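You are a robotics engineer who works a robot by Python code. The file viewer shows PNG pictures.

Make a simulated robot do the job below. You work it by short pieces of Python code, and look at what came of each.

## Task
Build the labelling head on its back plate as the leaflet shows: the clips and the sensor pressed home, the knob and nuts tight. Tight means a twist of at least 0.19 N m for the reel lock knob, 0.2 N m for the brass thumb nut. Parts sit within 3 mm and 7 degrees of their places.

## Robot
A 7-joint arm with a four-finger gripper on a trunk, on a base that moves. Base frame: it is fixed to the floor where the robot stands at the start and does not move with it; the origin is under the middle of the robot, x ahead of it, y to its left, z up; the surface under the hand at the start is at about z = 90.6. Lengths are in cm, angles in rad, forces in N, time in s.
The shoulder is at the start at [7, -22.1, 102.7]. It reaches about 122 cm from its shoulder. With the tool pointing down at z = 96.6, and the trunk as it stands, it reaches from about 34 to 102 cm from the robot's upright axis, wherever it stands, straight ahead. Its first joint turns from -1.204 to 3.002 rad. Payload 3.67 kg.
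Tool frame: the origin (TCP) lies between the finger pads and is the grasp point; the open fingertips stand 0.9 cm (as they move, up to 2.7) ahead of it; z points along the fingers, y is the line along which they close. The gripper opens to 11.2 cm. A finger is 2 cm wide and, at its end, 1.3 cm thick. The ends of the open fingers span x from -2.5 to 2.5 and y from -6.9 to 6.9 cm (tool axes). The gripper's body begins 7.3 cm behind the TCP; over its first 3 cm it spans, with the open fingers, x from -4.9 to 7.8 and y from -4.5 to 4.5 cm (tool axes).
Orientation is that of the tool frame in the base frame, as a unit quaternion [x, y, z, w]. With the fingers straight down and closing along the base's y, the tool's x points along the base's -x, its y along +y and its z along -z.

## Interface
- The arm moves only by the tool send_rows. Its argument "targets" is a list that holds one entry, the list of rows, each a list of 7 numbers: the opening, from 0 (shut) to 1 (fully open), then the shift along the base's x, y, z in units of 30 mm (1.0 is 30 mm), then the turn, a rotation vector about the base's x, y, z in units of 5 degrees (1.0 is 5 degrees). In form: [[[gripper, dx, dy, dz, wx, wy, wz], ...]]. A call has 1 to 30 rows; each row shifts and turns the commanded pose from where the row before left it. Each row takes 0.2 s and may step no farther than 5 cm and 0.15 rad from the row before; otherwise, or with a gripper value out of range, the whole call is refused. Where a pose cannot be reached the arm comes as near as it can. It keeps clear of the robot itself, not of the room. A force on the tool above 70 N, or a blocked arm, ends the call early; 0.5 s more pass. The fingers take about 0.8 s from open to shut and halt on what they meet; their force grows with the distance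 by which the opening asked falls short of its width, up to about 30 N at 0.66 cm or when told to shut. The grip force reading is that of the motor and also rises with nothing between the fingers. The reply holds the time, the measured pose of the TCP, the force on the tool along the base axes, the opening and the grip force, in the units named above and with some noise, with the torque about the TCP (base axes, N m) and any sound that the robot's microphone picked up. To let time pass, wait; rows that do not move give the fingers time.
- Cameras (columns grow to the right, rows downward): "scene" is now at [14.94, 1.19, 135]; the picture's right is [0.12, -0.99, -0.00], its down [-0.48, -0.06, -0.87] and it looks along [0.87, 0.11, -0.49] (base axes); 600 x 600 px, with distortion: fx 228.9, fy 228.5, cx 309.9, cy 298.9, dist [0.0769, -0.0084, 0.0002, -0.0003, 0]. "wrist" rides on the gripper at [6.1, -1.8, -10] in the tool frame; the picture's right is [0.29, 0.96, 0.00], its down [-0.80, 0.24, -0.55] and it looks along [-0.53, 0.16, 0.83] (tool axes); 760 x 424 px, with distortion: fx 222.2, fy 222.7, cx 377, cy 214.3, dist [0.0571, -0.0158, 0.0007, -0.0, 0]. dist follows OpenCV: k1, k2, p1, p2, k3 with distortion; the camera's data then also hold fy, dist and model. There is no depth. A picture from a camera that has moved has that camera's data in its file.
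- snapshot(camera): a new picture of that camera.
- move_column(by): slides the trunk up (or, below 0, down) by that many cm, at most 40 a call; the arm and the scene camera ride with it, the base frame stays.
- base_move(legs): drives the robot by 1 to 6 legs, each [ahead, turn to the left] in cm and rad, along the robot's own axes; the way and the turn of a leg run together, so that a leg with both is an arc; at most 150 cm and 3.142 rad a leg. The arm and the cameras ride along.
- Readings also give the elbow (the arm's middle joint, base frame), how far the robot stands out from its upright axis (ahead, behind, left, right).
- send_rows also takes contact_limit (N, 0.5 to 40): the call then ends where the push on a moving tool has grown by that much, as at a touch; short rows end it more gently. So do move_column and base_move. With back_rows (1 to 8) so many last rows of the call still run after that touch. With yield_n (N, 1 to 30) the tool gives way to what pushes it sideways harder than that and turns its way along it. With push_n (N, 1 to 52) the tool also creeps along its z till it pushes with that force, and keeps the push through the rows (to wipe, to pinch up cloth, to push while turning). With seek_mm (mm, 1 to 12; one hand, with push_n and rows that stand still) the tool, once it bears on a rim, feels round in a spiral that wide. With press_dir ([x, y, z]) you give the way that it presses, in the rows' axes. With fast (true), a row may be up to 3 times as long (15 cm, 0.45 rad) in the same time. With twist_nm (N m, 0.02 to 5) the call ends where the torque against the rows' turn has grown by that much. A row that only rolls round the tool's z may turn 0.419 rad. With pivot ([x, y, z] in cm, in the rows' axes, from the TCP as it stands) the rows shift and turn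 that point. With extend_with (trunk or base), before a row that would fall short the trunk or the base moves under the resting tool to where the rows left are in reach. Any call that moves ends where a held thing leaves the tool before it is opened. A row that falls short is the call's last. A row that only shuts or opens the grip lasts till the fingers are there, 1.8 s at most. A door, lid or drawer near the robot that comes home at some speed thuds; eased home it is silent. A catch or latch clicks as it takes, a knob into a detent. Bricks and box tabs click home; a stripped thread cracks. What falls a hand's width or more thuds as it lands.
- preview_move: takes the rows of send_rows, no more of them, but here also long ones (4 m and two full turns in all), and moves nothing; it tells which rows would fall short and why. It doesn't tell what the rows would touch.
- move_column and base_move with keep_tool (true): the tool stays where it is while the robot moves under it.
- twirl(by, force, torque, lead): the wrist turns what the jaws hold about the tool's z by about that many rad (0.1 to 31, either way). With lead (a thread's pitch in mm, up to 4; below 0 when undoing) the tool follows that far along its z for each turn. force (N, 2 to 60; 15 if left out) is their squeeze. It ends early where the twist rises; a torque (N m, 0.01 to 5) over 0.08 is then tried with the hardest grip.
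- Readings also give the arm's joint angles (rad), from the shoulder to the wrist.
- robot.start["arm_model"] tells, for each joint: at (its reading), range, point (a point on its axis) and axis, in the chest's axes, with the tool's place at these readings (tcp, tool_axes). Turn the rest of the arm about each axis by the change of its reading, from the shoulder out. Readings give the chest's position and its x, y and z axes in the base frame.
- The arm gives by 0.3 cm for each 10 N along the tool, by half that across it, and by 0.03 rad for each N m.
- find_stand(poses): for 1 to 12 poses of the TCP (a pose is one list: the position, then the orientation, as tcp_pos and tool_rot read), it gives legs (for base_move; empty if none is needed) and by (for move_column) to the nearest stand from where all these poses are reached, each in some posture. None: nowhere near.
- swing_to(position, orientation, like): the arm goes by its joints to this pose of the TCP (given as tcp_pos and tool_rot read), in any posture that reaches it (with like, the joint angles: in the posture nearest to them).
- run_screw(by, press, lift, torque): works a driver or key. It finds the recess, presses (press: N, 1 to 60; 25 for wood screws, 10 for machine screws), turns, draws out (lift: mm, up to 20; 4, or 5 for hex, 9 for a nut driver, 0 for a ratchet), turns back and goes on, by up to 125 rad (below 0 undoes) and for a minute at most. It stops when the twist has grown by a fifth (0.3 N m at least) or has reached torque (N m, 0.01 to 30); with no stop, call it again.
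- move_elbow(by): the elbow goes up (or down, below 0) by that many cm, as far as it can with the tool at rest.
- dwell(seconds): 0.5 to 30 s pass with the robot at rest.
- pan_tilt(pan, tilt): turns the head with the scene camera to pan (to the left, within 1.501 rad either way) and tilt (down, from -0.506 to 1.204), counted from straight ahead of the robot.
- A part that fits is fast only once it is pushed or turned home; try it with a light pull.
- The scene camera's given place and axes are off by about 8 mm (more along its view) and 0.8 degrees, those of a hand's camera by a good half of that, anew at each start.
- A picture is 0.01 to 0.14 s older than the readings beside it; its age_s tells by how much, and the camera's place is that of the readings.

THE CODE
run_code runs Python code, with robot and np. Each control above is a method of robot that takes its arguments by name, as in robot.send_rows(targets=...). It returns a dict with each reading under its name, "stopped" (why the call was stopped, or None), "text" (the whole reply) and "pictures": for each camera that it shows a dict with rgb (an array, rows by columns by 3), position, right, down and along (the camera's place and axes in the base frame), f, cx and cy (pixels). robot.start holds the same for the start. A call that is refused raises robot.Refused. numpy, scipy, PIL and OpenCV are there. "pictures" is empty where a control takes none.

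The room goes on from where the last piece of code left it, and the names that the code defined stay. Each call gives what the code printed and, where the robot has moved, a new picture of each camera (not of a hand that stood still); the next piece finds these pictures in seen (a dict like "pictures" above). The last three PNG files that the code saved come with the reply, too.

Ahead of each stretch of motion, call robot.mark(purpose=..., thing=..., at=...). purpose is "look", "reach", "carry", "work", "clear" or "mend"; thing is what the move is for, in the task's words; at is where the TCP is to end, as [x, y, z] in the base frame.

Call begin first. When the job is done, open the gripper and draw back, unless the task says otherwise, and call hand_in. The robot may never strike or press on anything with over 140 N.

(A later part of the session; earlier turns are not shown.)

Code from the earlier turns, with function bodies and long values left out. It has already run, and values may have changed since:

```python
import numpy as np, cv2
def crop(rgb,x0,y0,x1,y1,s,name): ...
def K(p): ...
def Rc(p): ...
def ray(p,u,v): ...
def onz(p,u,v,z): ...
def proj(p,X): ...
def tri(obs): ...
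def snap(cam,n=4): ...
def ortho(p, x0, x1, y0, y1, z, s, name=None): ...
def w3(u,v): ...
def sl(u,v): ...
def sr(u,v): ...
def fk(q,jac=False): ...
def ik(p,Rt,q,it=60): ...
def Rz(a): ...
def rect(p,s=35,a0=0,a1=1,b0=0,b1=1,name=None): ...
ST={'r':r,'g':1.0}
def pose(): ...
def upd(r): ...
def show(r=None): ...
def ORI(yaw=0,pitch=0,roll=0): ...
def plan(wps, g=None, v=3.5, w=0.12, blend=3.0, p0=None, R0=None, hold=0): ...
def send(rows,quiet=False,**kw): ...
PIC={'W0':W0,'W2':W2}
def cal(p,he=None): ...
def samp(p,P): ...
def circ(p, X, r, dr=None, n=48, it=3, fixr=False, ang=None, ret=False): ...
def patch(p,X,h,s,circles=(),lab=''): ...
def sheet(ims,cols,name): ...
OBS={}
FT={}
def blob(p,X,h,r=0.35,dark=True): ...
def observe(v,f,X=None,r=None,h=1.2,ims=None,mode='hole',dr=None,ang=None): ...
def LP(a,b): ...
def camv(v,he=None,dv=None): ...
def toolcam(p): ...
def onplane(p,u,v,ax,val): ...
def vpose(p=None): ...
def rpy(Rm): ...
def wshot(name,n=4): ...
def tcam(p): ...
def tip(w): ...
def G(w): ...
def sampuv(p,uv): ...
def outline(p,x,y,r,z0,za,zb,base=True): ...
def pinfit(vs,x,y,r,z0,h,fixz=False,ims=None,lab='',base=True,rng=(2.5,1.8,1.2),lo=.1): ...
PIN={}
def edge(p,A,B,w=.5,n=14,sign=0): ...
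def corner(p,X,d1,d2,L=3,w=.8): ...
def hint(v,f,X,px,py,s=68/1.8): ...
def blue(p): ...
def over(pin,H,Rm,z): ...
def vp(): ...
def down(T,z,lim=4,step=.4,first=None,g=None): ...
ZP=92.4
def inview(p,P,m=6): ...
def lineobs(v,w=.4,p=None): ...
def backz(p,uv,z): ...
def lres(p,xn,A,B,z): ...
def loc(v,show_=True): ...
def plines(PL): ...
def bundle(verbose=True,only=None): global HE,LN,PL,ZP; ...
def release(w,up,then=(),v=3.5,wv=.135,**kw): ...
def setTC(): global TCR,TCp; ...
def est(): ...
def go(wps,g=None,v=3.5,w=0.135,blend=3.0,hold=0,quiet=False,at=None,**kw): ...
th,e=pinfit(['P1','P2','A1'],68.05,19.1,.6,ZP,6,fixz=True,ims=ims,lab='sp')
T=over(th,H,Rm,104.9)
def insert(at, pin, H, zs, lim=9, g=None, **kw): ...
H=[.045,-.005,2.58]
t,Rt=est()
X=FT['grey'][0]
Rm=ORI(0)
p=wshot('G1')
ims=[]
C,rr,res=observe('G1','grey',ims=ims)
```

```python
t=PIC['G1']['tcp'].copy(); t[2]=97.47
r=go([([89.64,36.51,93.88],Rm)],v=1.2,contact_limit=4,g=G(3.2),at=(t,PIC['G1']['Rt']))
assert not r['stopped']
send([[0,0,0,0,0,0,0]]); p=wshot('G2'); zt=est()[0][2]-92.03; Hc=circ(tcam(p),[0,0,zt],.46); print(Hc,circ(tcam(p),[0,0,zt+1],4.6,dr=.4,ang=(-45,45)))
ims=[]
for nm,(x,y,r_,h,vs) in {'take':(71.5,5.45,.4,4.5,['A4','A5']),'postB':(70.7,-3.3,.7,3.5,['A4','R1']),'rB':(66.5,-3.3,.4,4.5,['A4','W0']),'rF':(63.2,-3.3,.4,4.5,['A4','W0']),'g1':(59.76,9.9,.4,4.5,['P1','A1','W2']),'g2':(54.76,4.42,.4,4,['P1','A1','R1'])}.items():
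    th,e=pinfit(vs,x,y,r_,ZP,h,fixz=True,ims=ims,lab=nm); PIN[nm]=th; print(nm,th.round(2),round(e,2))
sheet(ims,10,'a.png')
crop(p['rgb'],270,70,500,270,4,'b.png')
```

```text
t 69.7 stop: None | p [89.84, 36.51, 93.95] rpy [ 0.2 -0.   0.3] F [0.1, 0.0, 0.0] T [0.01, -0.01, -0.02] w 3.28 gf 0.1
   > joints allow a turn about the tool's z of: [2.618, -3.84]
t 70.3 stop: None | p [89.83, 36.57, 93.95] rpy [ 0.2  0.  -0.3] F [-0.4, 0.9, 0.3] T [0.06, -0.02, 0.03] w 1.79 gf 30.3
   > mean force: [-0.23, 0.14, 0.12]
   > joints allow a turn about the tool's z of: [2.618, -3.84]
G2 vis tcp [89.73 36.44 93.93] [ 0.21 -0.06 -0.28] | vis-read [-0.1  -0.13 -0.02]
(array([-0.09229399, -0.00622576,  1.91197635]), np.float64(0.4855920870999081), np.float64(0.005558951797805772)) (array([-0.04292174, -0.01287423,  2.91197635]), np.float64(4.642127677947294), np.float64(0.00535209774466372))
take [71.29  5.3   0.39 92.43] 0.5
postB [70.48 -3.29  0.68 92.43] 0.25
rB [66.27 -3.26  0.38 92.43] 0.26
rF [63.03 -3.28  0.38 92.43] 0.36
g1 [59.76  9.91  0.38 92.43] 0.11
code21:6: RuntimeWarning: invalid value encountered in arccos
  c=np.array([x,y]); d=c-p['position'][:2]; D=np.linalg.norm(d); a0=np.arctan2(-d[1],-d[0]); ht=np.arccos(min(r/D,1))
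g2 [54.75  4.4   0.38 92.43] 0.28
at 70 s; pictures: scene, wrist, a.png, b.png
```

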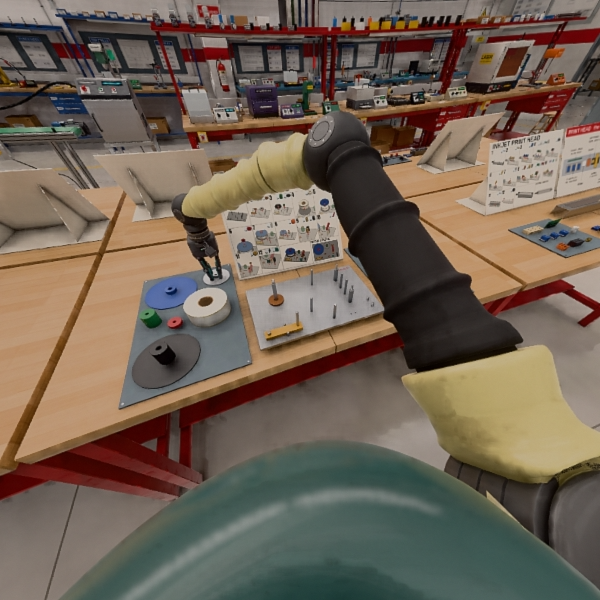

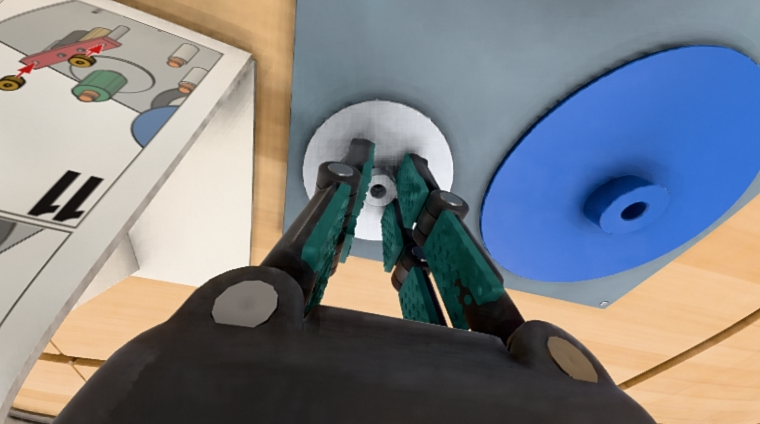

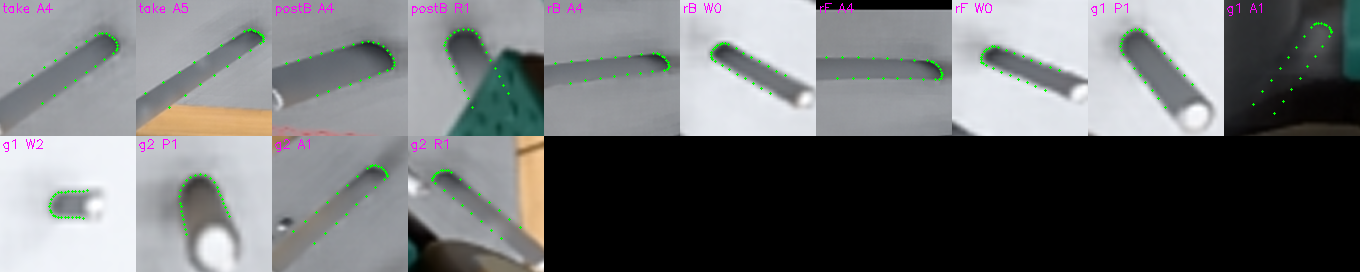

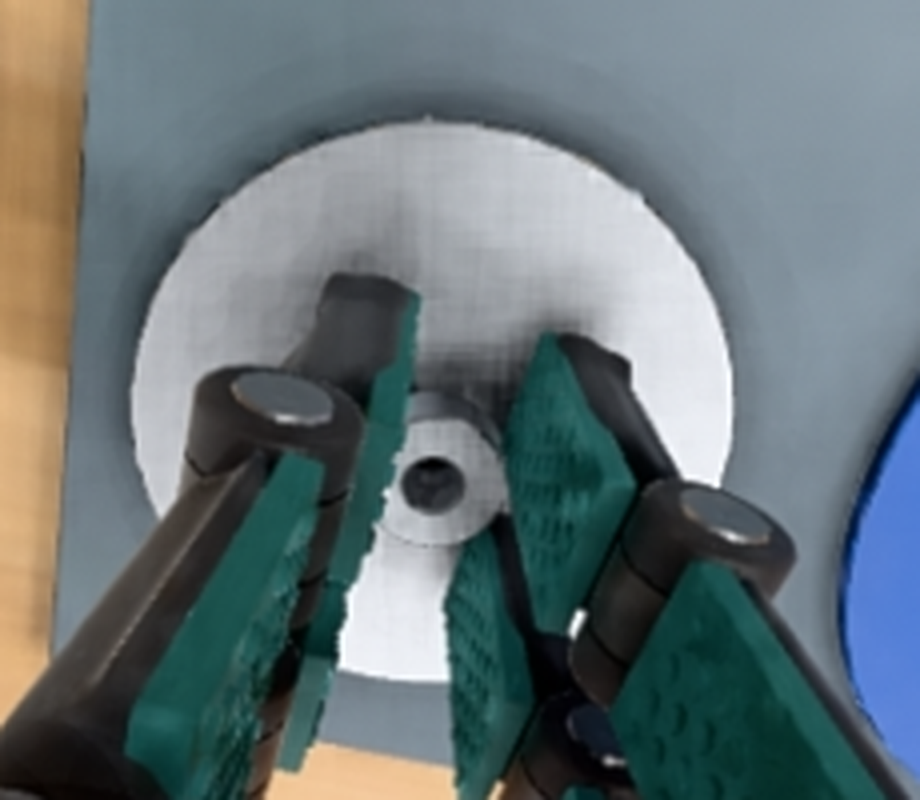

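```python
ims=[]
for vs in(['A4'],['A5'],['A4','W2'],['A4','A5','W2','W0']):
    th,e=pinfit(vs,71.35,5.35,.39,ZP,4.5,fixz=True,ims=ims,lab='take'); print(vs,th.round(3),round(e,2))
for v in('A4','A5','W2','W0'):
    p=camv(v); ims.append(patch(p,[71.32,5.33,98.5],1.5,45,[([71.32,5.33],.3)],v))
sheet(ims,8,'a.png')
```

```text
['A4'] [71.306  5.385  0.396 92.433] 0.09
['A5'] [71.288  5.291  0.396 92.433] 0.09
['A4', 'W2'] [71.278  5.416  0.386 92.433] 0.15
['A4', 'A5', 'W2', 'W0'] [71.243  5.39   0.37  92.433] 0.43
at 70 s; pictures: a.png
```

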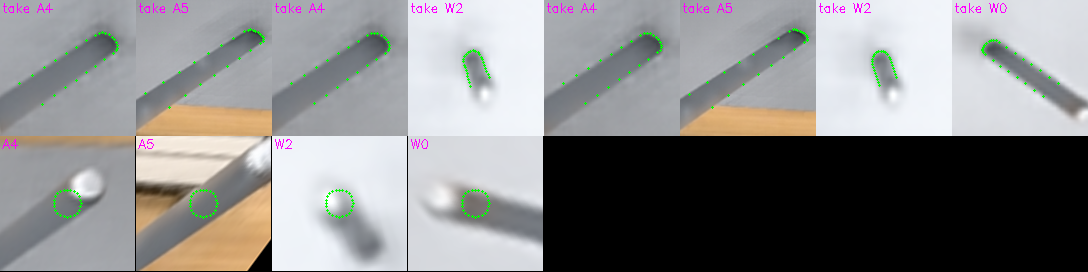

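```python
PIN['take']=np.array([71.29,5.39,.39,ZP])
robot.mark(purpose='carry',thing='grey take-up disc',at=[71.3,5.4,95.55])
H=[0,0,3.1]; T=over(PIN['take'],H,Rm,102.7); t,Rt=est()
go([(t+[0,0,4],Rm),([83,36,104],Rm),([75,26,107.5],Rm),(T+[0,0,3.5],Rm),(T,Rm)],blend=2,hold=1)
p=wshot('G3'); at=loc('G3'); print(circ(tcam(p),[0,0,1.72],.46)); crop(p['rgb'],330,130,430,230,7,'a.png')
```

```text
t 74.3 stop: None | p [71.37, 5.3, 102.66] rpy [-0.1  0.   0.2] F [-0.2, 1.4, -0.7] T [0.01, 0.04, 0.01] w 1.79 gf 30.0
   > joints allow a turn about the tool's z of: [3.316, -3.84]
G3 vis tcp [ 71.36   5.27 102.66] [-0.21 -0.11  0.16] | vis-read [-0.01 -0.03 -0.  ]
G3 loc [ 71.327   5.259 102.647] [-0.22 -0.1   0.17] dv [-0.03 -0.01 -0.01] sd [0.034 0.043 0.052] {'pb': (57, -0.04), 'pr': (26, -0.03)}
(array([-0.01195589, -0.03195762,  1.72      ]), np.float64(0.46805595192520816), np.float64(0.010034301738780838))
at 74 s; pictures: scene, wrist, a.png
```

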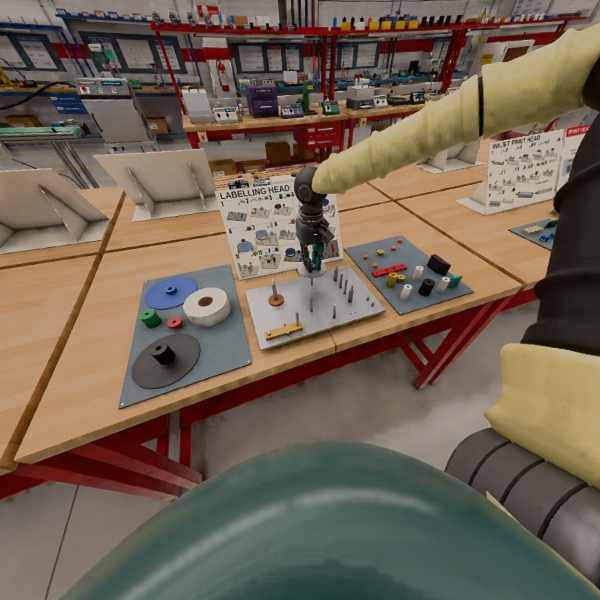

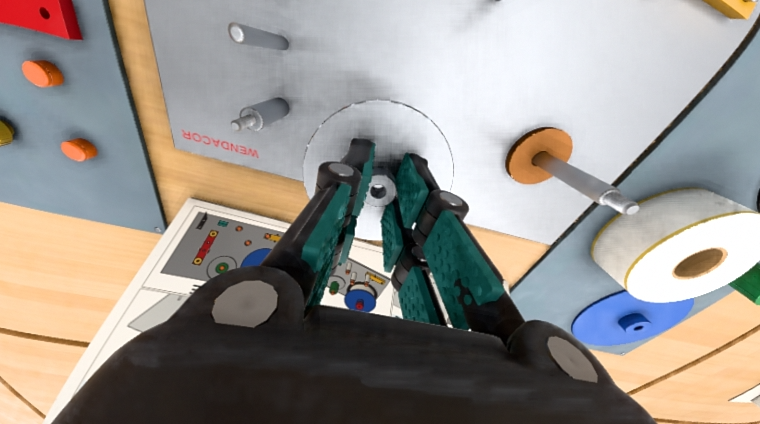

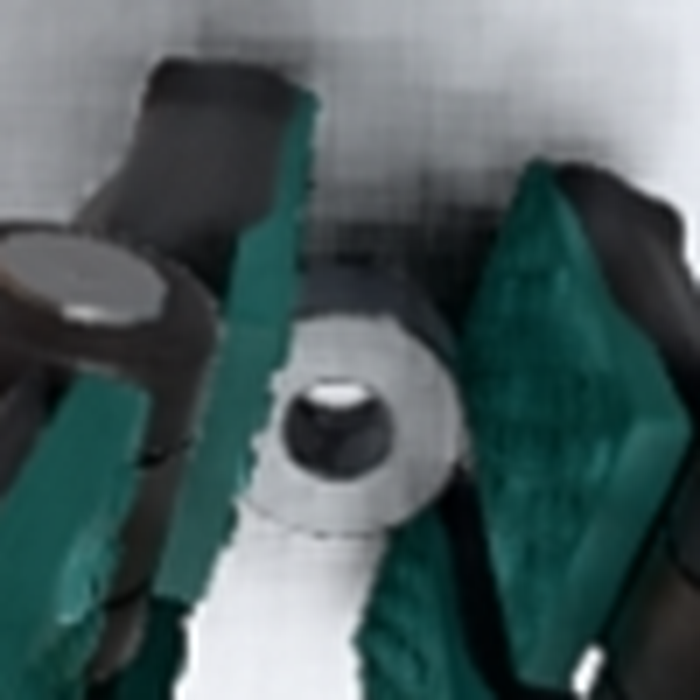

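```python
PIN.update({'postF':np.array([59.3,-3.3,.68,ZP]),'peA':np.array([57.58,-8.88,.29,ZP]),'peB':np.array([54.77,-8.85,.29,ZP]),'pivot':np.array([55.07,24.41,.5,ZP]),'stopA':np.array([56.68,19.47,.29,ZP]),'stopB':np.array([53.45,19.54,.29,ZP])})
PH={'take':4.5,'postB':3.5,'postF':3.5,'rB':4.2,'rF':4.2,'g1':4.5,'g2':4,'peA':.9,'peB':.9,'spindle':6,'pivot':1.3,'stopA':.9,'stopB':.9}
def pinobs(v,names,ims=None,h=None):
    for nm in names.split():
        x,y,r_=PIN[nm][:3]; th,e=pinfit([v],x,y,r_,ZP,h or PH[nm],fixz=True,ims=ims,lab=nm)
        ok=e<.25 and abs(th[2]-r_)<.06
        if ok:
            OBS[v,'b_'+nm]=proj(camv(v),[th[0],th[1],ZP])[0]
            if 'b_'+nm not in FT: FT['b_'+nm]=(np.array([th[0],th[1],ZP]),0)
        print('  ',v,nm,th[:3].round(3),round(e,2),'' if ok else 'REJECT')
ims=[]
for v,n in {'G3':'postB rB','A4':'take postB rB rF','A5':'take','P1':'g1 g2 peA peB spindle pivot stopA stopB','R1':'postF peA peB','P2':'spindle','A1':'spindle g2','W2':'spindle take g1 g2'}.items(): pinobs(v,n,ims)
pinobs('R1','postB',ims,h=1)
for v in('G3','A1'): observe(v,'spindle',r=.32,h=.5,mode='bright',ims=ims,dr=.12)
observe('G3','cl1',mode='edge',ims=ims);observe('G3','cl2',mode='edge',ims=ims);observe('G3','br1',ims=ims,h=.5)
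sheet(ims,10,'a.png')
for k in [('Y1','wh2'),('R2','yh'),('Y1','yh')]: OBS.pop(k,None)
bundle(only=[f for f in FT if f[:2]=='b_']+['spindle','g1','g2','wash','knob','green','blue','reel'])
```

```text
G3 postB [70.502 -3.315  0.692] 0.15 
   G3 rB [66.3   -3.3    0.395] 0.18 
   A4 take [71.305  5.386  0.395] 0.09 
   A4 postB [70.507 -3.325  0.687] 0.11 
   A4 rB [66.302 -3.307  0.392] 0.12 
   A4 rF [63.038 -3.327  0.394] 0.17 
   A5 take [71.289  5.29   0.396] 0.1 
   P1 g1 [59.769  9.917  0.39 ] 0.07 
   P1 g2 [54.791  4.405  0.398] 0.13 
   P1 peA [57.567 -8.905  0.29 ] 0.08 
   P1 peB [54.777 -8.912  0.283] 0.09 
   P1 spindle [68.068 19.135  0.583] 0.08 
   P1 pivot [55.049 24.468  0.496] 0.13 
   P1 stopA [56.667 19.468  0.285] 0.11 
   P1 stopB [53.457 19.452  0.289] 0.07 
   R1 postF [59.217 -3.265  0.659] 0.07 
   R1 peA [57.503 -8.814  0.291] 0.09 
   R1 peB [54.694 -8.812  0.274] 0.12 
   P2 spindle [68.077 19.064  0.588] 0.07 
   A1 spindle [68.088 19.015  0.577] 0.13 
   A1 g2 [54.753  4.298  0.39 ] 0.21 
   W2 spindle [68.062 19.183  0.575] 0.11 
   W2 take [71.252  5.431  0.384] 0.09 
   W2 g1 [59.747  9.946  0.368] 0.07 
   W2 g2 [54.722  4.465  0.382] 0.08 
   R1 postB [70.454 -3.26   0.669] 0.11 
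HE deg [ 0.07 -0.25  0.39] +- [0.04 0.04 0.05] cm [0.014 0.211 0.069] +- [0.032 0.072 0.085] PL [6.4267e+01 7.9430e+00 1.2363e+01 1.9864e+01 1.0000e-03 9.2364e+01]
TC [ 5.858 -1.81  -9.961] by mount [ 5.964 -1.813 -9.926]
dv rms [0.019 0.018 0.05 ] [0.04  0.054 0.045]
g1 [59.77  9.92 98.29] [0.03 0.04 0.12] 3
g2 [54.76  4.42 98.28] [0.03 0.04 0.12] 3
spindle [ 68.05  19.09 101.66] [0.03 0.03 0.11] 4
wash [61.18 38.02 91.42] [0.04 0.04 0.12] 4
knob [70.63 49.41 92.5 ] [0.07 0.08 0.15] 2
green [74.03 55.61 95.06] [0.06 0.08 0.13] 3
blue [86.66 51.17 92.48] [0.06 0.07 0.13] 4
reel [72.73 39.75 95.44] [0.04 0.05 0.12] 4
b_postB [70.48 -3.28 92.42] [0.03 0.03 0.12] 3
b_rB [66.27 -3.26 92.42] [0.03 0.05 0.12] 2
b_take [71.26  5.42 92.46] [0.05 0.05 0.12] 3
b_g1 [59.76  9.91 92.42] [0.05 0.05 0.18] 2
b_g2 [54.77  4.41 92.48] [0.04 0.04 0.12] 3
b_peA [57.55 -8.88 92.46] [0.04 0.04 0.12] 2
b_peB [54.76 -8.88 92.47] [0.04 0.04 0.12] 2
b_spindle [68.04 19.09 92.46] [0.04 0.03 0.12] 4
at 74 s; pictures: a.png
```

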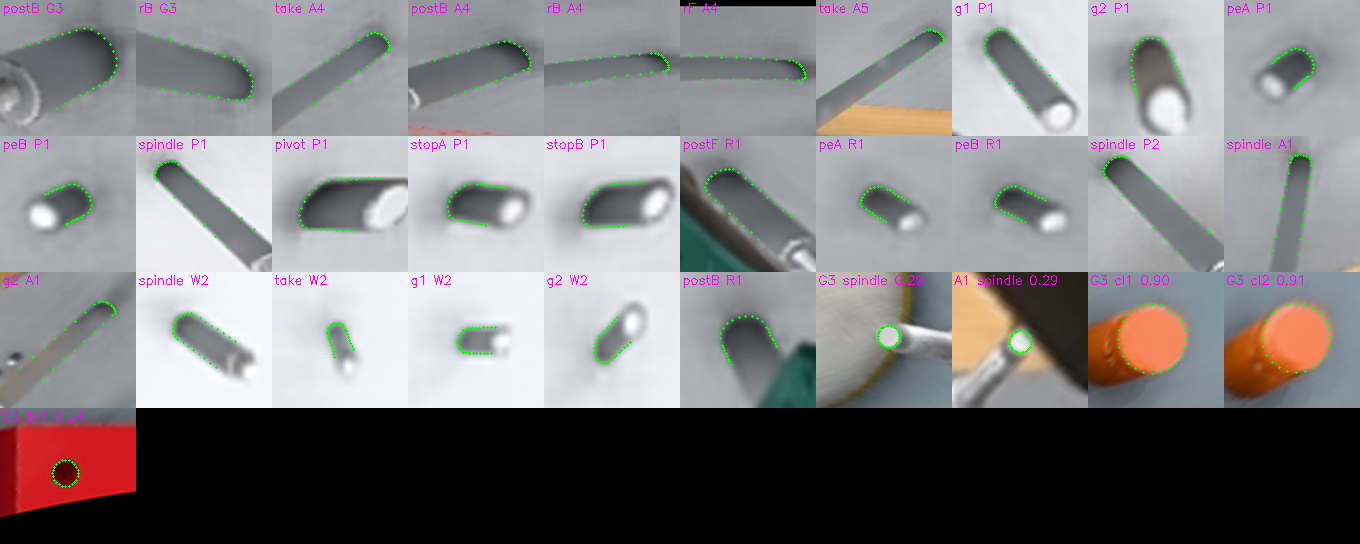

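```python
def syncpins():
    for nm in PIN:
        f='b_'+nm
        if f in FT and sum(ff==f for _,ff in OBS)>1: PIN[nm][:2]=FT[f][0][:2]
syncpins(); PIN['take'][:2]=[71.27,5.41]
H=[0,-.02,3.1]
r=insert(loc('G3'),PIN['take'],H,[(98.5,.2),(93.0,.5),(92.35,.2)])
p=wshot('G4'); loc('G4')
```

```text
G3 loc [ 71.289   5.312 102.672] [-0.21 -0.09  0.17] dv [-0.05  0.03  0.06] sd [0.011 0.016 0.01 ] {'pb': (57, -0.02), 'pr': (26, -0.04)}
corr [-0.024  0.129] under 99.57
t 79.0 stop: None | p [71.29, 5.38, 95.7] rpy [0.  0.  0.2] F [-2.5, -1.6, 8.4] T [-0.04, 0.04, 0.0] w 1.79 gf 29.4
   > joints allow a turn about the tool's z of: [3.491, -3.84]
underside now [71.26  5.42 92.59]
G4 vis tcp [71.22  5.51 95.68] [-0.05 -0.09  0.25] | vis-read [-0.07  0.13 -0.02]
G4 loc [71.21   5.418 95.663] [-0.04 -0.08  0.2 ] dv [-0.   -0.09 -0.01] sd [0.018 0.029 0.008] {'pl': (18, -0.03), 'pb': (58, 0.07), 'pr': (24, -0.01)}
at 79 s; pictures: scene, wrist
```

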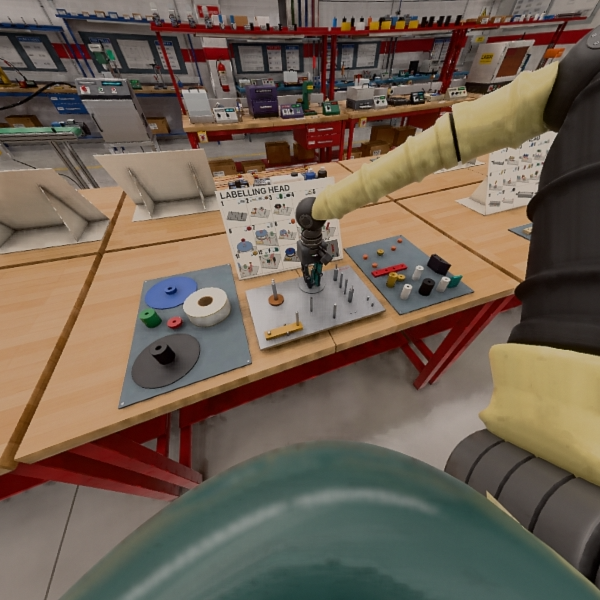

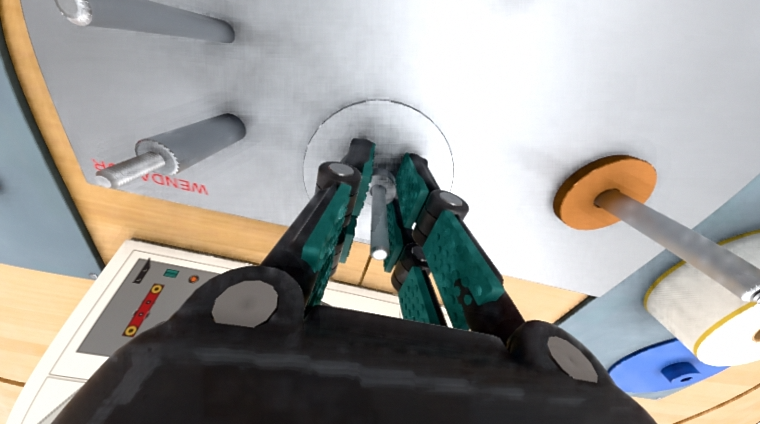

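```python
ZM=90.67
robot.mark(purpose='clear',thing='grey take-up disc',at=[71.3,5.4,106])
send([[G(3.2),0,0,0,0,0,0]],quiet=True)
t,Rt=est(); X=FT['green'][0]; Rm=ORI(0)
robot.mark(purpose='reach',thing='green take-up core',at=[X[0],X[1],95.1])
go([(t+[0,0,7],Rt,G(3.2)),([72,12,107],Rm,G(4)),([73,32,106],Rm,G(5)),([X[0],X[1]-2,102],Rm,G(5.6)),([X[0],X[1],99],Rm,G(5.6))],blend=2)
p=wshot('C1'); ims=[]; C,rr,res=observe('C1','green',ims=ims); print(C,rr,circ(p,C,2.0)); observe('C1','knob',ims=ims); observe('C1','blue',ims=ims)
print(tri([(camv(v),*OBS[v,f]) for v,f in OBS if f=='green']))
sheet(ims,4,'a.png')
```

```text
t 84.7 stop: None | p [74.08, 55.74, 98.86] rpy [-0.1 -0.1  0. ] F [-1.0, -0.4, 0.0] T [-0.02, 0.0, -0.04] w 5.62 gf 0.1
   > joints allow a turn about the tool's z of: [1.745, -4.363]
C1 vis tcp [74.03 55.68 98.82] [-0.28 -0.03  0.04] | vis-read [-0.05 -0.06 -0.04]
[74.10047599 55.64558327 95.05952311] 0.4651682007911429 (array([74.09335997, 55.66071961, 95.05952311]), np.float64(1.9976534797097234), np.float64(0.030200866724650943))
(array([74.04036978, 55.64199438, 95.04935068]), [array([ 0.2, -0.1]), array([-0.2,  0. ]), array([0.1, 0.2]), array([ 0.2, -0.9])])
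at 85 s; pictures: scene, wrist, a.png
```

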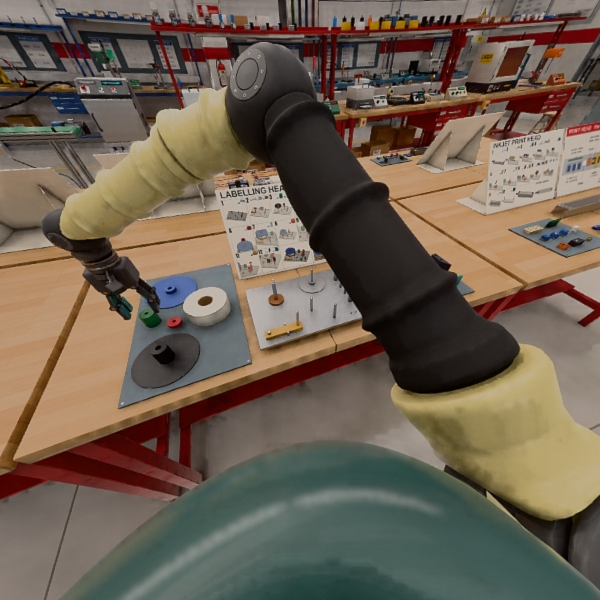

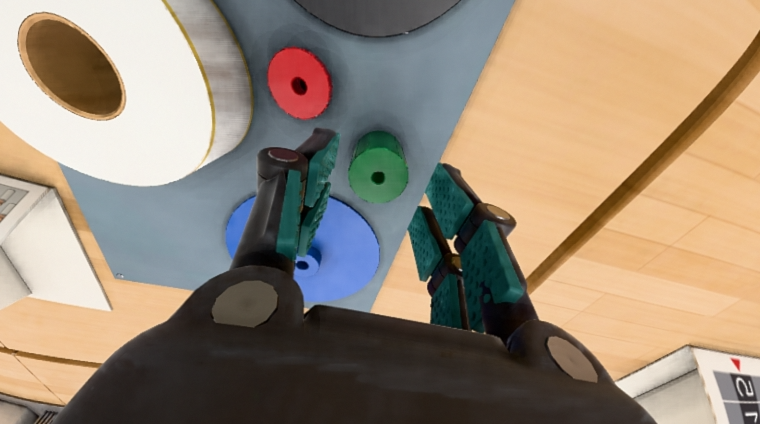

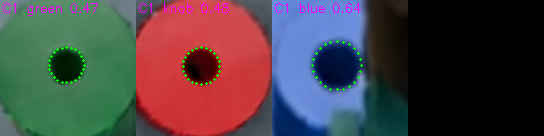

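```python
r=go([([74.08,55.65,95.25],Rm)],v=1.5,contact_limit=4)
assert not r['stopped']
send([[0,0,0,0,0,0,0]]); p=wshot('C2'); zt=est()[0][2]-95.07; Hc=circ(tcam(p),[0,0,zt],.46); print(Hc,circ(tcam(p),[0,0,zt],2.0,dr=.3))
robot.mark(purpose='carry',thing='green take-up core',at=[71.3,5.4,98.4])
H=[0,0,zt+4.4]; T=over(PIN['take'],H,Rm,99.6+H[2]); t,Rt=est()
go([(t+[0,0,6],Rm),([73,42,107],Rm),([72,14,108],Rm),(T+[0,0,2],Rm),(T,Rm)],blend=2.5,hold=1)
p=wshot('C3'); ims=[]; pinobs('C3','postB rB',ims); observe('C3','spindle',r=.32,h=.5,mode='bright',ims=ims,dr=.12); at=loc('C3'); Hc=circ(tcam(p),[0,0,zt],.46); print(Hc); crop(p['rgb'],320,130,440,250,6,'a.png')
```

```text
t 86.5 stop: None | p [74.1, 55.61, 95.31] rpy [-0.1  0.   0. ] F [-0.1, 0.0, -0.2] T [-0.03, -0.03, -0.03] w 5.6 gf 0.1
   > joints allow a turn about the tool's z of: [1.745, -4.363]
t 87.5 stop: None | p [74.11, 55.62, 95.2] rpy [-0.1  0.   0. ] F [-0.6, -0.6, 1.0] T [-0.01, -0.01, 0.02] w 3.75 gf 29.7
   > mean force: [0.04, 0.01, 0.77]
   > joints allow a turn about the tool's z of: [1.745, -4.363]
C2 vis tcp [74.12 55.73 95.32] [-0.17 -0.04  0.03] | vis-read [0.01 0.11 0.12]
(array([-0.07198156, -0.02547913,  0.18898523]), np.float64(0.47993089132855443), np.float64(0.005705825331284636)) (array([-0.08167587, -0.03395165,  0.18898523]), np.float64(1.9477036495092148), np.float64(0.018942695963369505))
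t 91.9 stop: None | p [71.2, 5.33, 104.23] rpy [ 0.1  0.1 -0.1] F [-0.9, 0.6, -0.6] T [-0.04, 0.02, 0.01] w 3.75 gf 29.8
   > joints allow a turn about the tool's z of: [3.316, -3.84]
C3 vis tcp [ 71.12   5.38 104.16] [ 0.02  0.18 -0.11] | vis-read [-0.08  0.05 -0.07]
   C3 postB [70.45  -3.188  0.693] 0.17 
   C3 rB [66.251 -3.202  0.397] 0.16 
C3 loc [ 71.137   5.298 104.176] [ 0.02  0.16 -0.11] dv [ 0.02 -0.08  0.02] sd [0.014 0.021 0.012] {'pb': (43, 0.03), 'pr': (27, -0.01)}
(array([-0.07649282, -0.02529141,  0.18898523]), np.float64(0.47857341473949166), np.float64(0.005171907655740687))
at 92 s; pictures: scene, wrist, a.png
```

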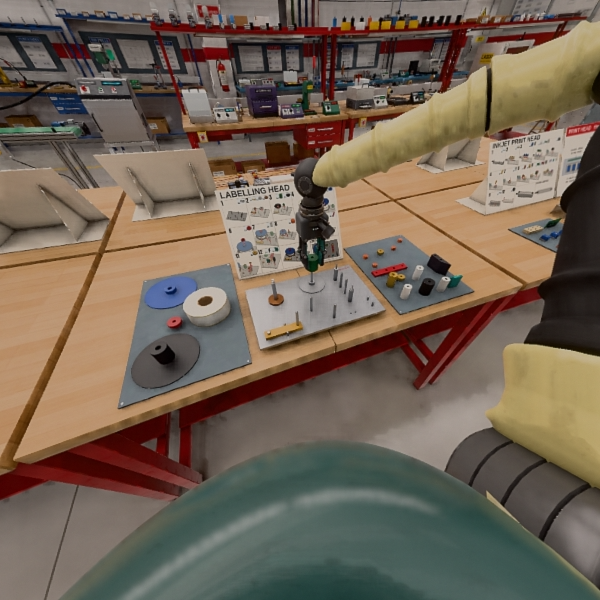

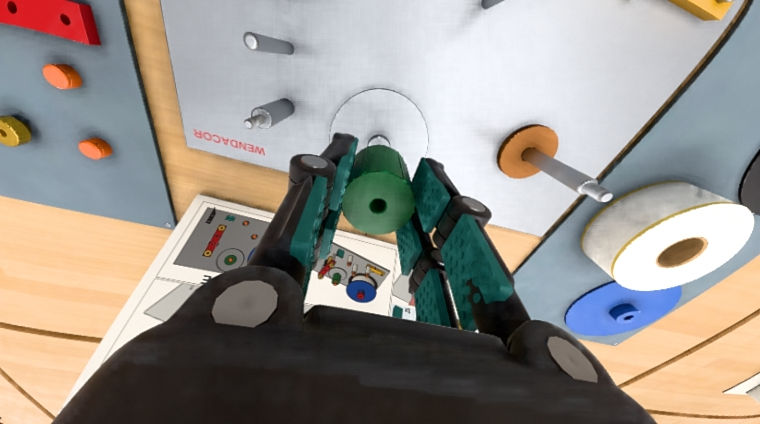

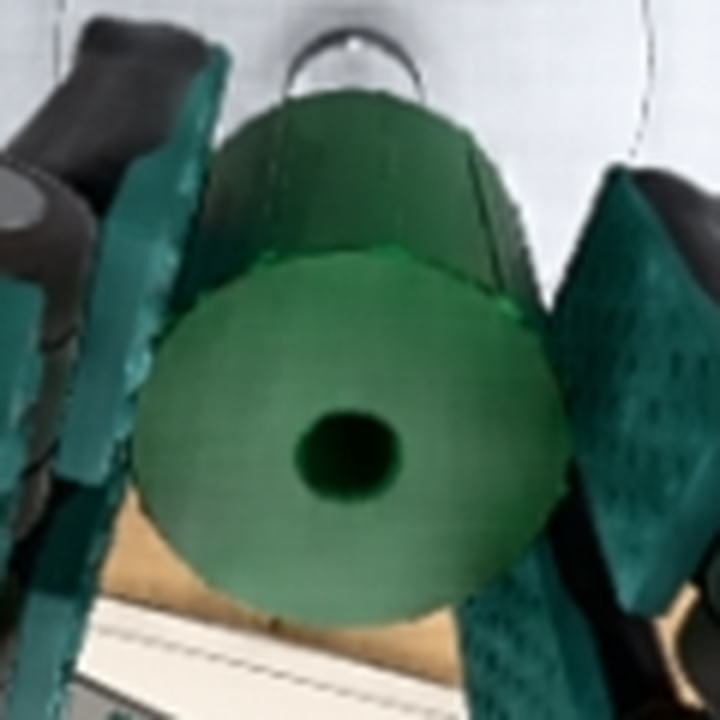

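```python
H=[-.065,-.03,zt+4.4]
r=insert(at,PIN['take'],H,[(98.5,.2),(94.4,.5),(93.7,.2)])
```

```text
corr [0.081 0.14 ] under 99.59
t 96.1 stop: None | p [71.2, 5.46, 98.58] rpy [-0.   0.1 -0.1] F [-2.4, -2.0, 5.0] T [-0.15, 0.04, -0.01] w 3.75 gf 29.2
   > joints allow a turn about the tool's z of: [3.491, -3.84]
underside now [71.28  5.37 93.91]
at 96 s; pictures: scene, wrist
```

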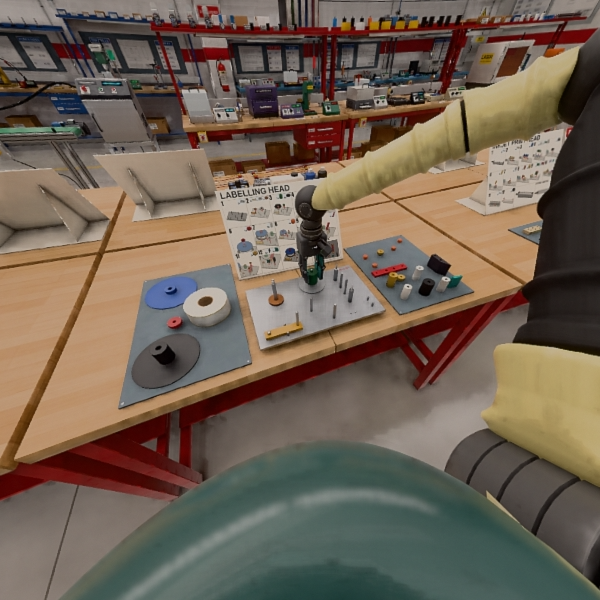

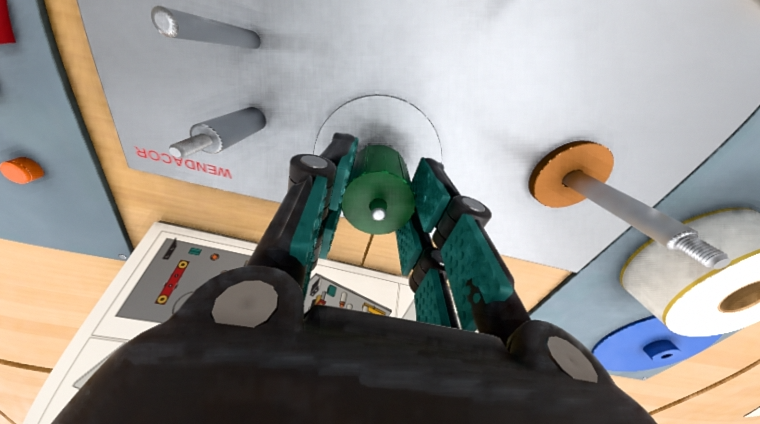

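```python
p=wshot('C4'); ims=[]; pinobs('C4','postB rB',ims); loc('C4')
observe('C4','take',[71.27,5.41,99.1],.3,h=.4,mode='bright',ims=ims,dr=.12); observe('A4','take',[71.27,5.41,99.1],.3,h=.5,mode='bright',ims=ims,dr=.12); observe('G4','take',[71.27,5.41,99.1],.3,h=.5,mode='bright',ims=ims,dr=.12)
observe('A3','black',[59.3,50.6,95.9],.64,ims=ims)
for f in('take','black'):
    X,e=tri([(camv(v),*OBS[v,ff]) for v,ff in OBS if ff==f]); FT[f]=(X,FT[f][1]); print(f,X,e)
robot.mark(purpose='clear',thing='green take-up core',at=[71.3,5.4,106])
send([[G(5.2),0,0,0,0,0,0]],quiet=True)
t,Rt=est(); X=FT['black'][0]; Rm=ORI(0)
robot.mark(purpose='reach',thing='black reel flange',at=[X[0],X[1],95.6])
go([(t+[0,0,5],Rt),([68,14,107],Rm),([62,35,105],Rm),([X[0],X[1]-2,102.5],Rm),([X[0],X[1],100],Rm)],g=G(5.4),blend=2)
p=wshot('B1'); C,rr,res=observe('B1','black',ims=ims); print(C,rr,circ(p,C,1.9),circ(p,[C[0],C[1],91.0],7.7,dr=.4,ang=(100,260)))
print(tri([(camv(v),*OBS[v,f]) for v,f in OBS if f=='black'])); sheet(ims,8,'a.png')
```

```text
C4 vis tcp [71.25  5.34 98.42] [-0.07  0.1  -0.09] | vis-read [ 0.05 -0.12 -0.16]
   C4 postB [70.531 -3.367  0.692] 0.12 
   C4 rB [66.334 -3.366  0.397] 0.15 
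C4 loc [71.202  5.42  98.462] [ 0.01  0.12 -0.11] dv [-0.05  0.08  0.05] sd [0.013 0.017 0.008] {'pl': (23, 0.03), 'pb': (49, -0.01), 'pr': (25, -0.03)}
take [71.29876885  5.44616486 99.10845173] [array([0.3, 0.3]), array([-0. , -0.1]), array([-0.4, -0.2])]
black [59.2916409  51.21355328 96.02400503] [array([-0.4,  0.1]), array([ 2.4, -0.3])]
t 101.0 stop: None | p [59.25, 51.2, 99.74] rpy [ 0.2  0.1 -0.1] F [1.0, -0.3, 0.6] T [0.02, 0.04, 0.0] w 5.38 gf 0.2
   > joints allow a turn about the tool's z of: [1.571, -4.538]
B1 vis tcp [59.2  51.28 99.73] [ 0.26  0.1  -0.01] | vis-read [-0.05  0.08 -0.01]
[59.2796659  51.29468524 96.02400503] 0.680383162203757 (array([59.28265462, 51.28987332, 96.02400503]), np.float64(1.942291988487601), np.float64(0.026406822654897022)) (array([59.28673279, 51.3202265 , 91.        ]), np.float64(7.972291474242562), np.float64(0.0077992649263518565))
(array([59.30098726, 51.28884023, 95.97323161]), [array([-0.3,  0.2]), array([ 2.3, -0.8]), array([-0.2, -0.1])])
at 101 s; pictures: scene, wrist, a.png
```

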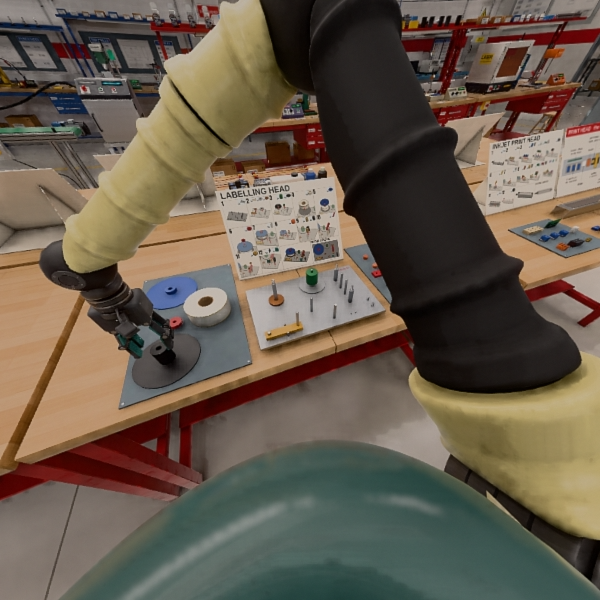

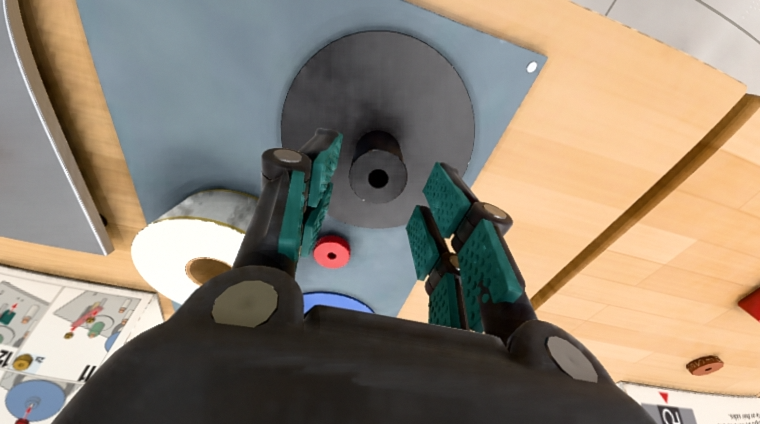

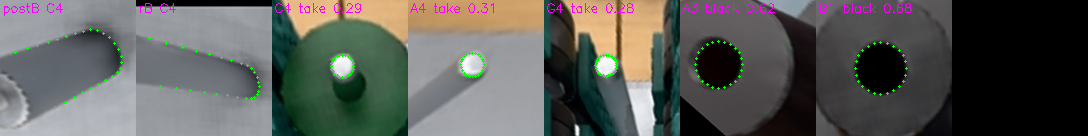

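```python
OBS.pop(('A3','black'))
r=go([([59.28,51.27,95.8],Rm)],v=1.5,contact_limit=4)
assert not r['stopped']
send([[0,0,0,0,0,0,0]]); p=wshot('B2'); zt=est()[0][2]-96.0; Hc=circ(tcam(p),[0,0,zt],.66); print(Hc,circ(tcam(p),[0,0,zt+5],7.97,dr=.4,ang=(-70,70)))
robot.mark(purpose='carry',thing='black reel flange',at=[68.05,19.1,98.4])
H=[Hc[0][0],Hc[0][1],zt+5.33]; T=over(PIN['spindle'],H,Rm,102.3+H[2]); t,Rt=est()
go([(t+[0,0,7],Rm),([62,40,109],Rm),(T+[0,0,2],Rm),(T,Rm)],blend=2.5,hold=1)
p=wshot('B3'); at=loc('B3'); Hc=circ(tcam(p),[0,0,zt],.66); print(Hc,circ(tcam(p),[0,0,zt+5],7.97,dr=.4,ang=(-70,70)))
```

```text
t 102.9 stop: None | p [59.29, 51.29, 95.83] rpy [-0.2  0.2 -0.1] F [0.8, 1.1, -0.6] T [-0.01, 0.03, 0.0] w 5.38 gf 0.0
   > joints allow a turn about the tool's z of: [1.396, -4.538]
t 103.8 stop: None | p [59.31, 51.26, 95.82] rpy [-0.3 -0.2  0.1] F [-0.3, -0.7, 1.2] T [-0.17, 0.04, 0.0] w 3.66 gf 29.8
   > mean force: [0.08, 0.01, 0.83]
   > joints allow a turn about the tool's z of: [1.396, -4.538]
B2 vis tcp [59.45 51.19 95.78] [-0.5  -0.07  0.1 ] | vis-read [ 0.14 -0.07 -0.04]
(array([ 0.00264146, -0.02621785, -0.20011617]), np.float64(0.6885234058400511), np.float64(0.005296979548462977)) (array([-4.53717551e-03,  3.86988246e-02,  4.79988383e+00]), np.float64(8.019711399949843), np.float64(0.01080388451033798))
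t 107.4 stop: None | p [68.14, 19.2, 107.41] rpy [ 0.2 -0.   0.2] F [0.3, -0.3, -1.6] T [0.01, -0.02, 0.0] w 3.66 gf 29.7
   > joints allow a turn about the tool's z of: [2.967, -4.189]
B3 vis tcp [ 68.06  19.04 107.48] [0.2  0.18 0.09] | vis-read [-0.08 -0.16  0.07]
B3 loc [ 67.994  19.112 107.499] [0.23 0.19 0.04] dv [-0.06  0.07  0.02] sd [0.036 0.03  0.025] {'pl': (16, 0.07), 'pb': (42, 0.01), 'pr': (22, 0.02)}
(array([-0.00271151, -0.02746292, -0.20011617]), np.float64(0.6895052646219878), np.float64(0.00589164132946185)) (array([0.01568351, 0.03119136, 4.79988383]), np.float64(7.996245364048523), np.float64(0.004853584047004311))
at 107 s; pictures: scene, wrist
```

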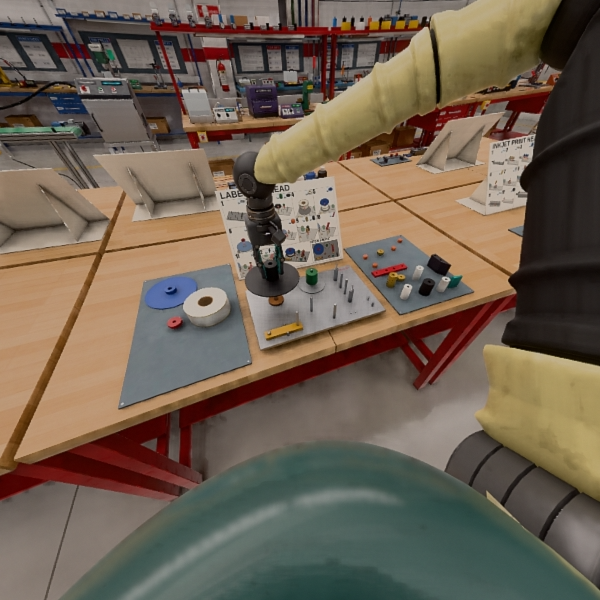

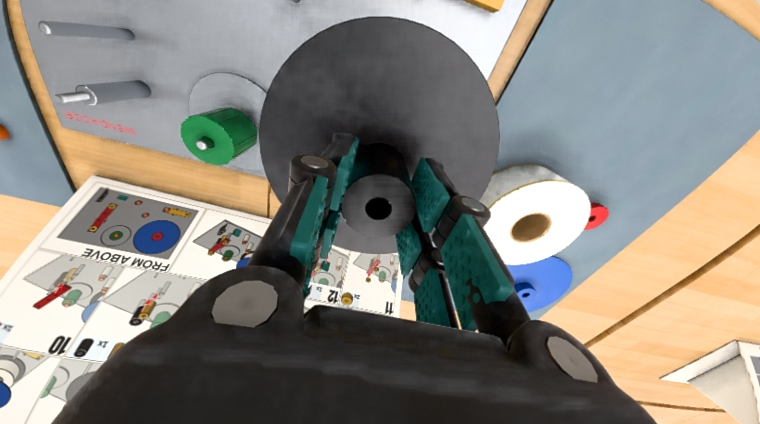

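```python
ims=[]; pinobs('B3','postB rB',ims); observe('B3','take',h=.4,mode='bright',ims=ims,dr=.12); at=loc('B3')
H=[.01,.02,zt+5.33]
r=insert(at,PIN['spindle'],H,[(100.3,.5),(99.4,.2),(93.8,.5),(93.2,.2)])
p=wshot('B4'); loc('B4'); ortho(camv('B4'),60,85,28,52,95.45,40,'a.png')
```

```text
B3 postB [70.505 -3.349  0.692] 0.13 
   B3 rB [66.306 -3.336  0.393] 0.13 
B3 loc [ 67.97   19.128 107.49 ] [0.2  0.17 0.06] dv [-0.08  0.09  0.01] sd [0.03  0.02  0.019] {'pl': (16, 0.05), 'pb': (42, 0.09), 'pr': (22, 0.08)}
corr [ 0.091 -0.074] under 102.36
t 112.9 stop: None | p [68.12, 19.09, 98.48] rpy [ 0.1 -0.1  0.2] F [1.8, 0.9, 3.5] T [-0.12, -0.04, 0.03] w 3.66 gf 29.4
   > joints allow a turn about the tool's z of: [2.967, -4.189]
underside now [68.15 19.13 93.36]
B4 vis tcp [68.21 19.12 98.5 ] [ 0.05 -0.01  0.14] | vis-read [0.09 0.03 0.02]
B4 loc [68.078 19.155 98.411] [0.09 0.02 0.1 ] dv [-0.13  0.04 -0.09] sd [0.046 0.035 0.048] {'pl': (29, 0.02), 'pb': (26, -0.05)}
at 113 s; pictures: scene, wrist, a.png
```

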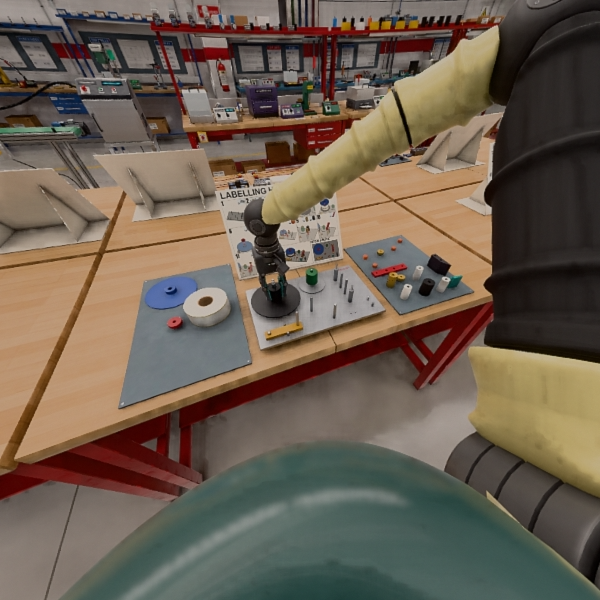

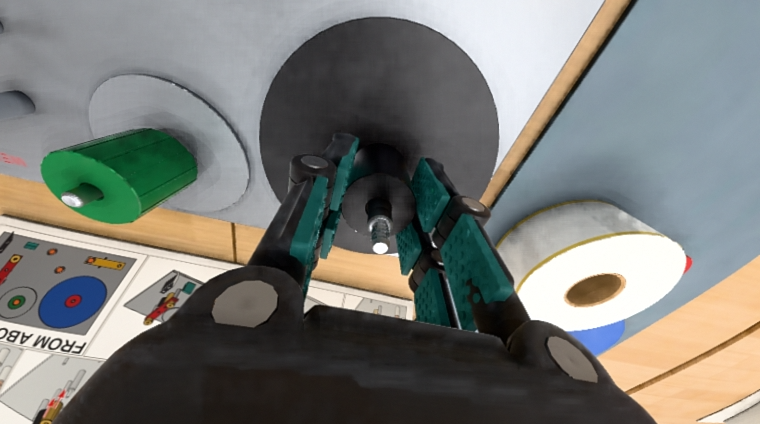

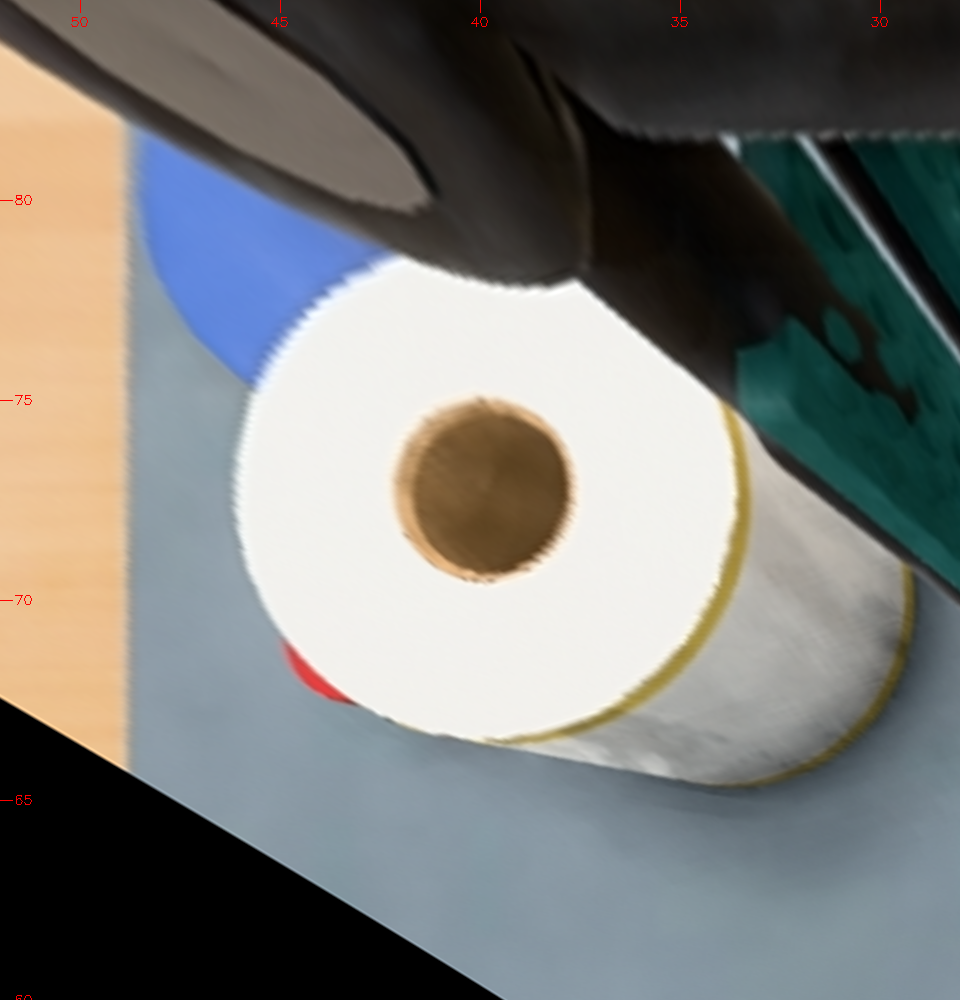

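```python
robot.mark(purpose='clear',thing='black reel flange',at=[68.1,19.1,105.5])
send([[G(5.2),0,0,0,0,0,0]],quiet=True)
t,Rt=est(); X=np.array([72.78,39.8,95.45]); Rm=ORI(-15)
T=over(X,[5.95,0,0],Rm,99.0); print(T)
robot.mark(purpose='reach',thing='label reel',at=[78,38.4,92.3])
go([(t+[0,0,7.5],Rt,G(5.6)),(T+[-1,-3,6],Rm,1),(T,Rm,1)],blend=2)
p=wshot('E1'); loc('E1'); p=camv('E1'); print(circ(p,X,2.03,dr=.15),circ(p,X,2.27,dr=.12),circ(p,X,6.25,dr=.3,ang=(-80,40)))
ortho(p,62,86,27,53,95.45,38,'a.png')
```

```text
[78.52725867 38.26002668 99.        ]
t 116.6 stop: None | p [78.58, 38.38, 98.75] rpy [ -0.1   0.2 -14.7] F [-0.3, 0.0, -1.0] T [0.03, 0.01, -0.02] w 10.97 gf 0.1
   > joints allow a turn about the tool's z of: [2.269, -4.363]
E1 vis tcp [78.54 38.3  98.94] [ -0.15   0.   -14.86] | vis-read [-0.04 -0.08  0.19]
E1 loc [78.38  38.302 98.901] [ -0.14   0.02 -14.94] dv [-0.16 -0.   -0.04] sd [0.032 0.07  0.068] {'pb': (28, -0.21)}
(array([72.66824687, 39.77142048, 95.45      ]), np.float64(2.026123409796866), np.float64(0.004513782885948059)) (array([72.67208431, 39.7888485 , 95.45      ]), np.float64(2.3236235778700958), np.float64(0.005954344114609933)) (array([72.70686856, 39.76579654, 95.45      ]), np.float64(6.220151564907773), np.float64(0.01101293413722182))
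at 117 s; pictures: scene, wrist, a.png
```

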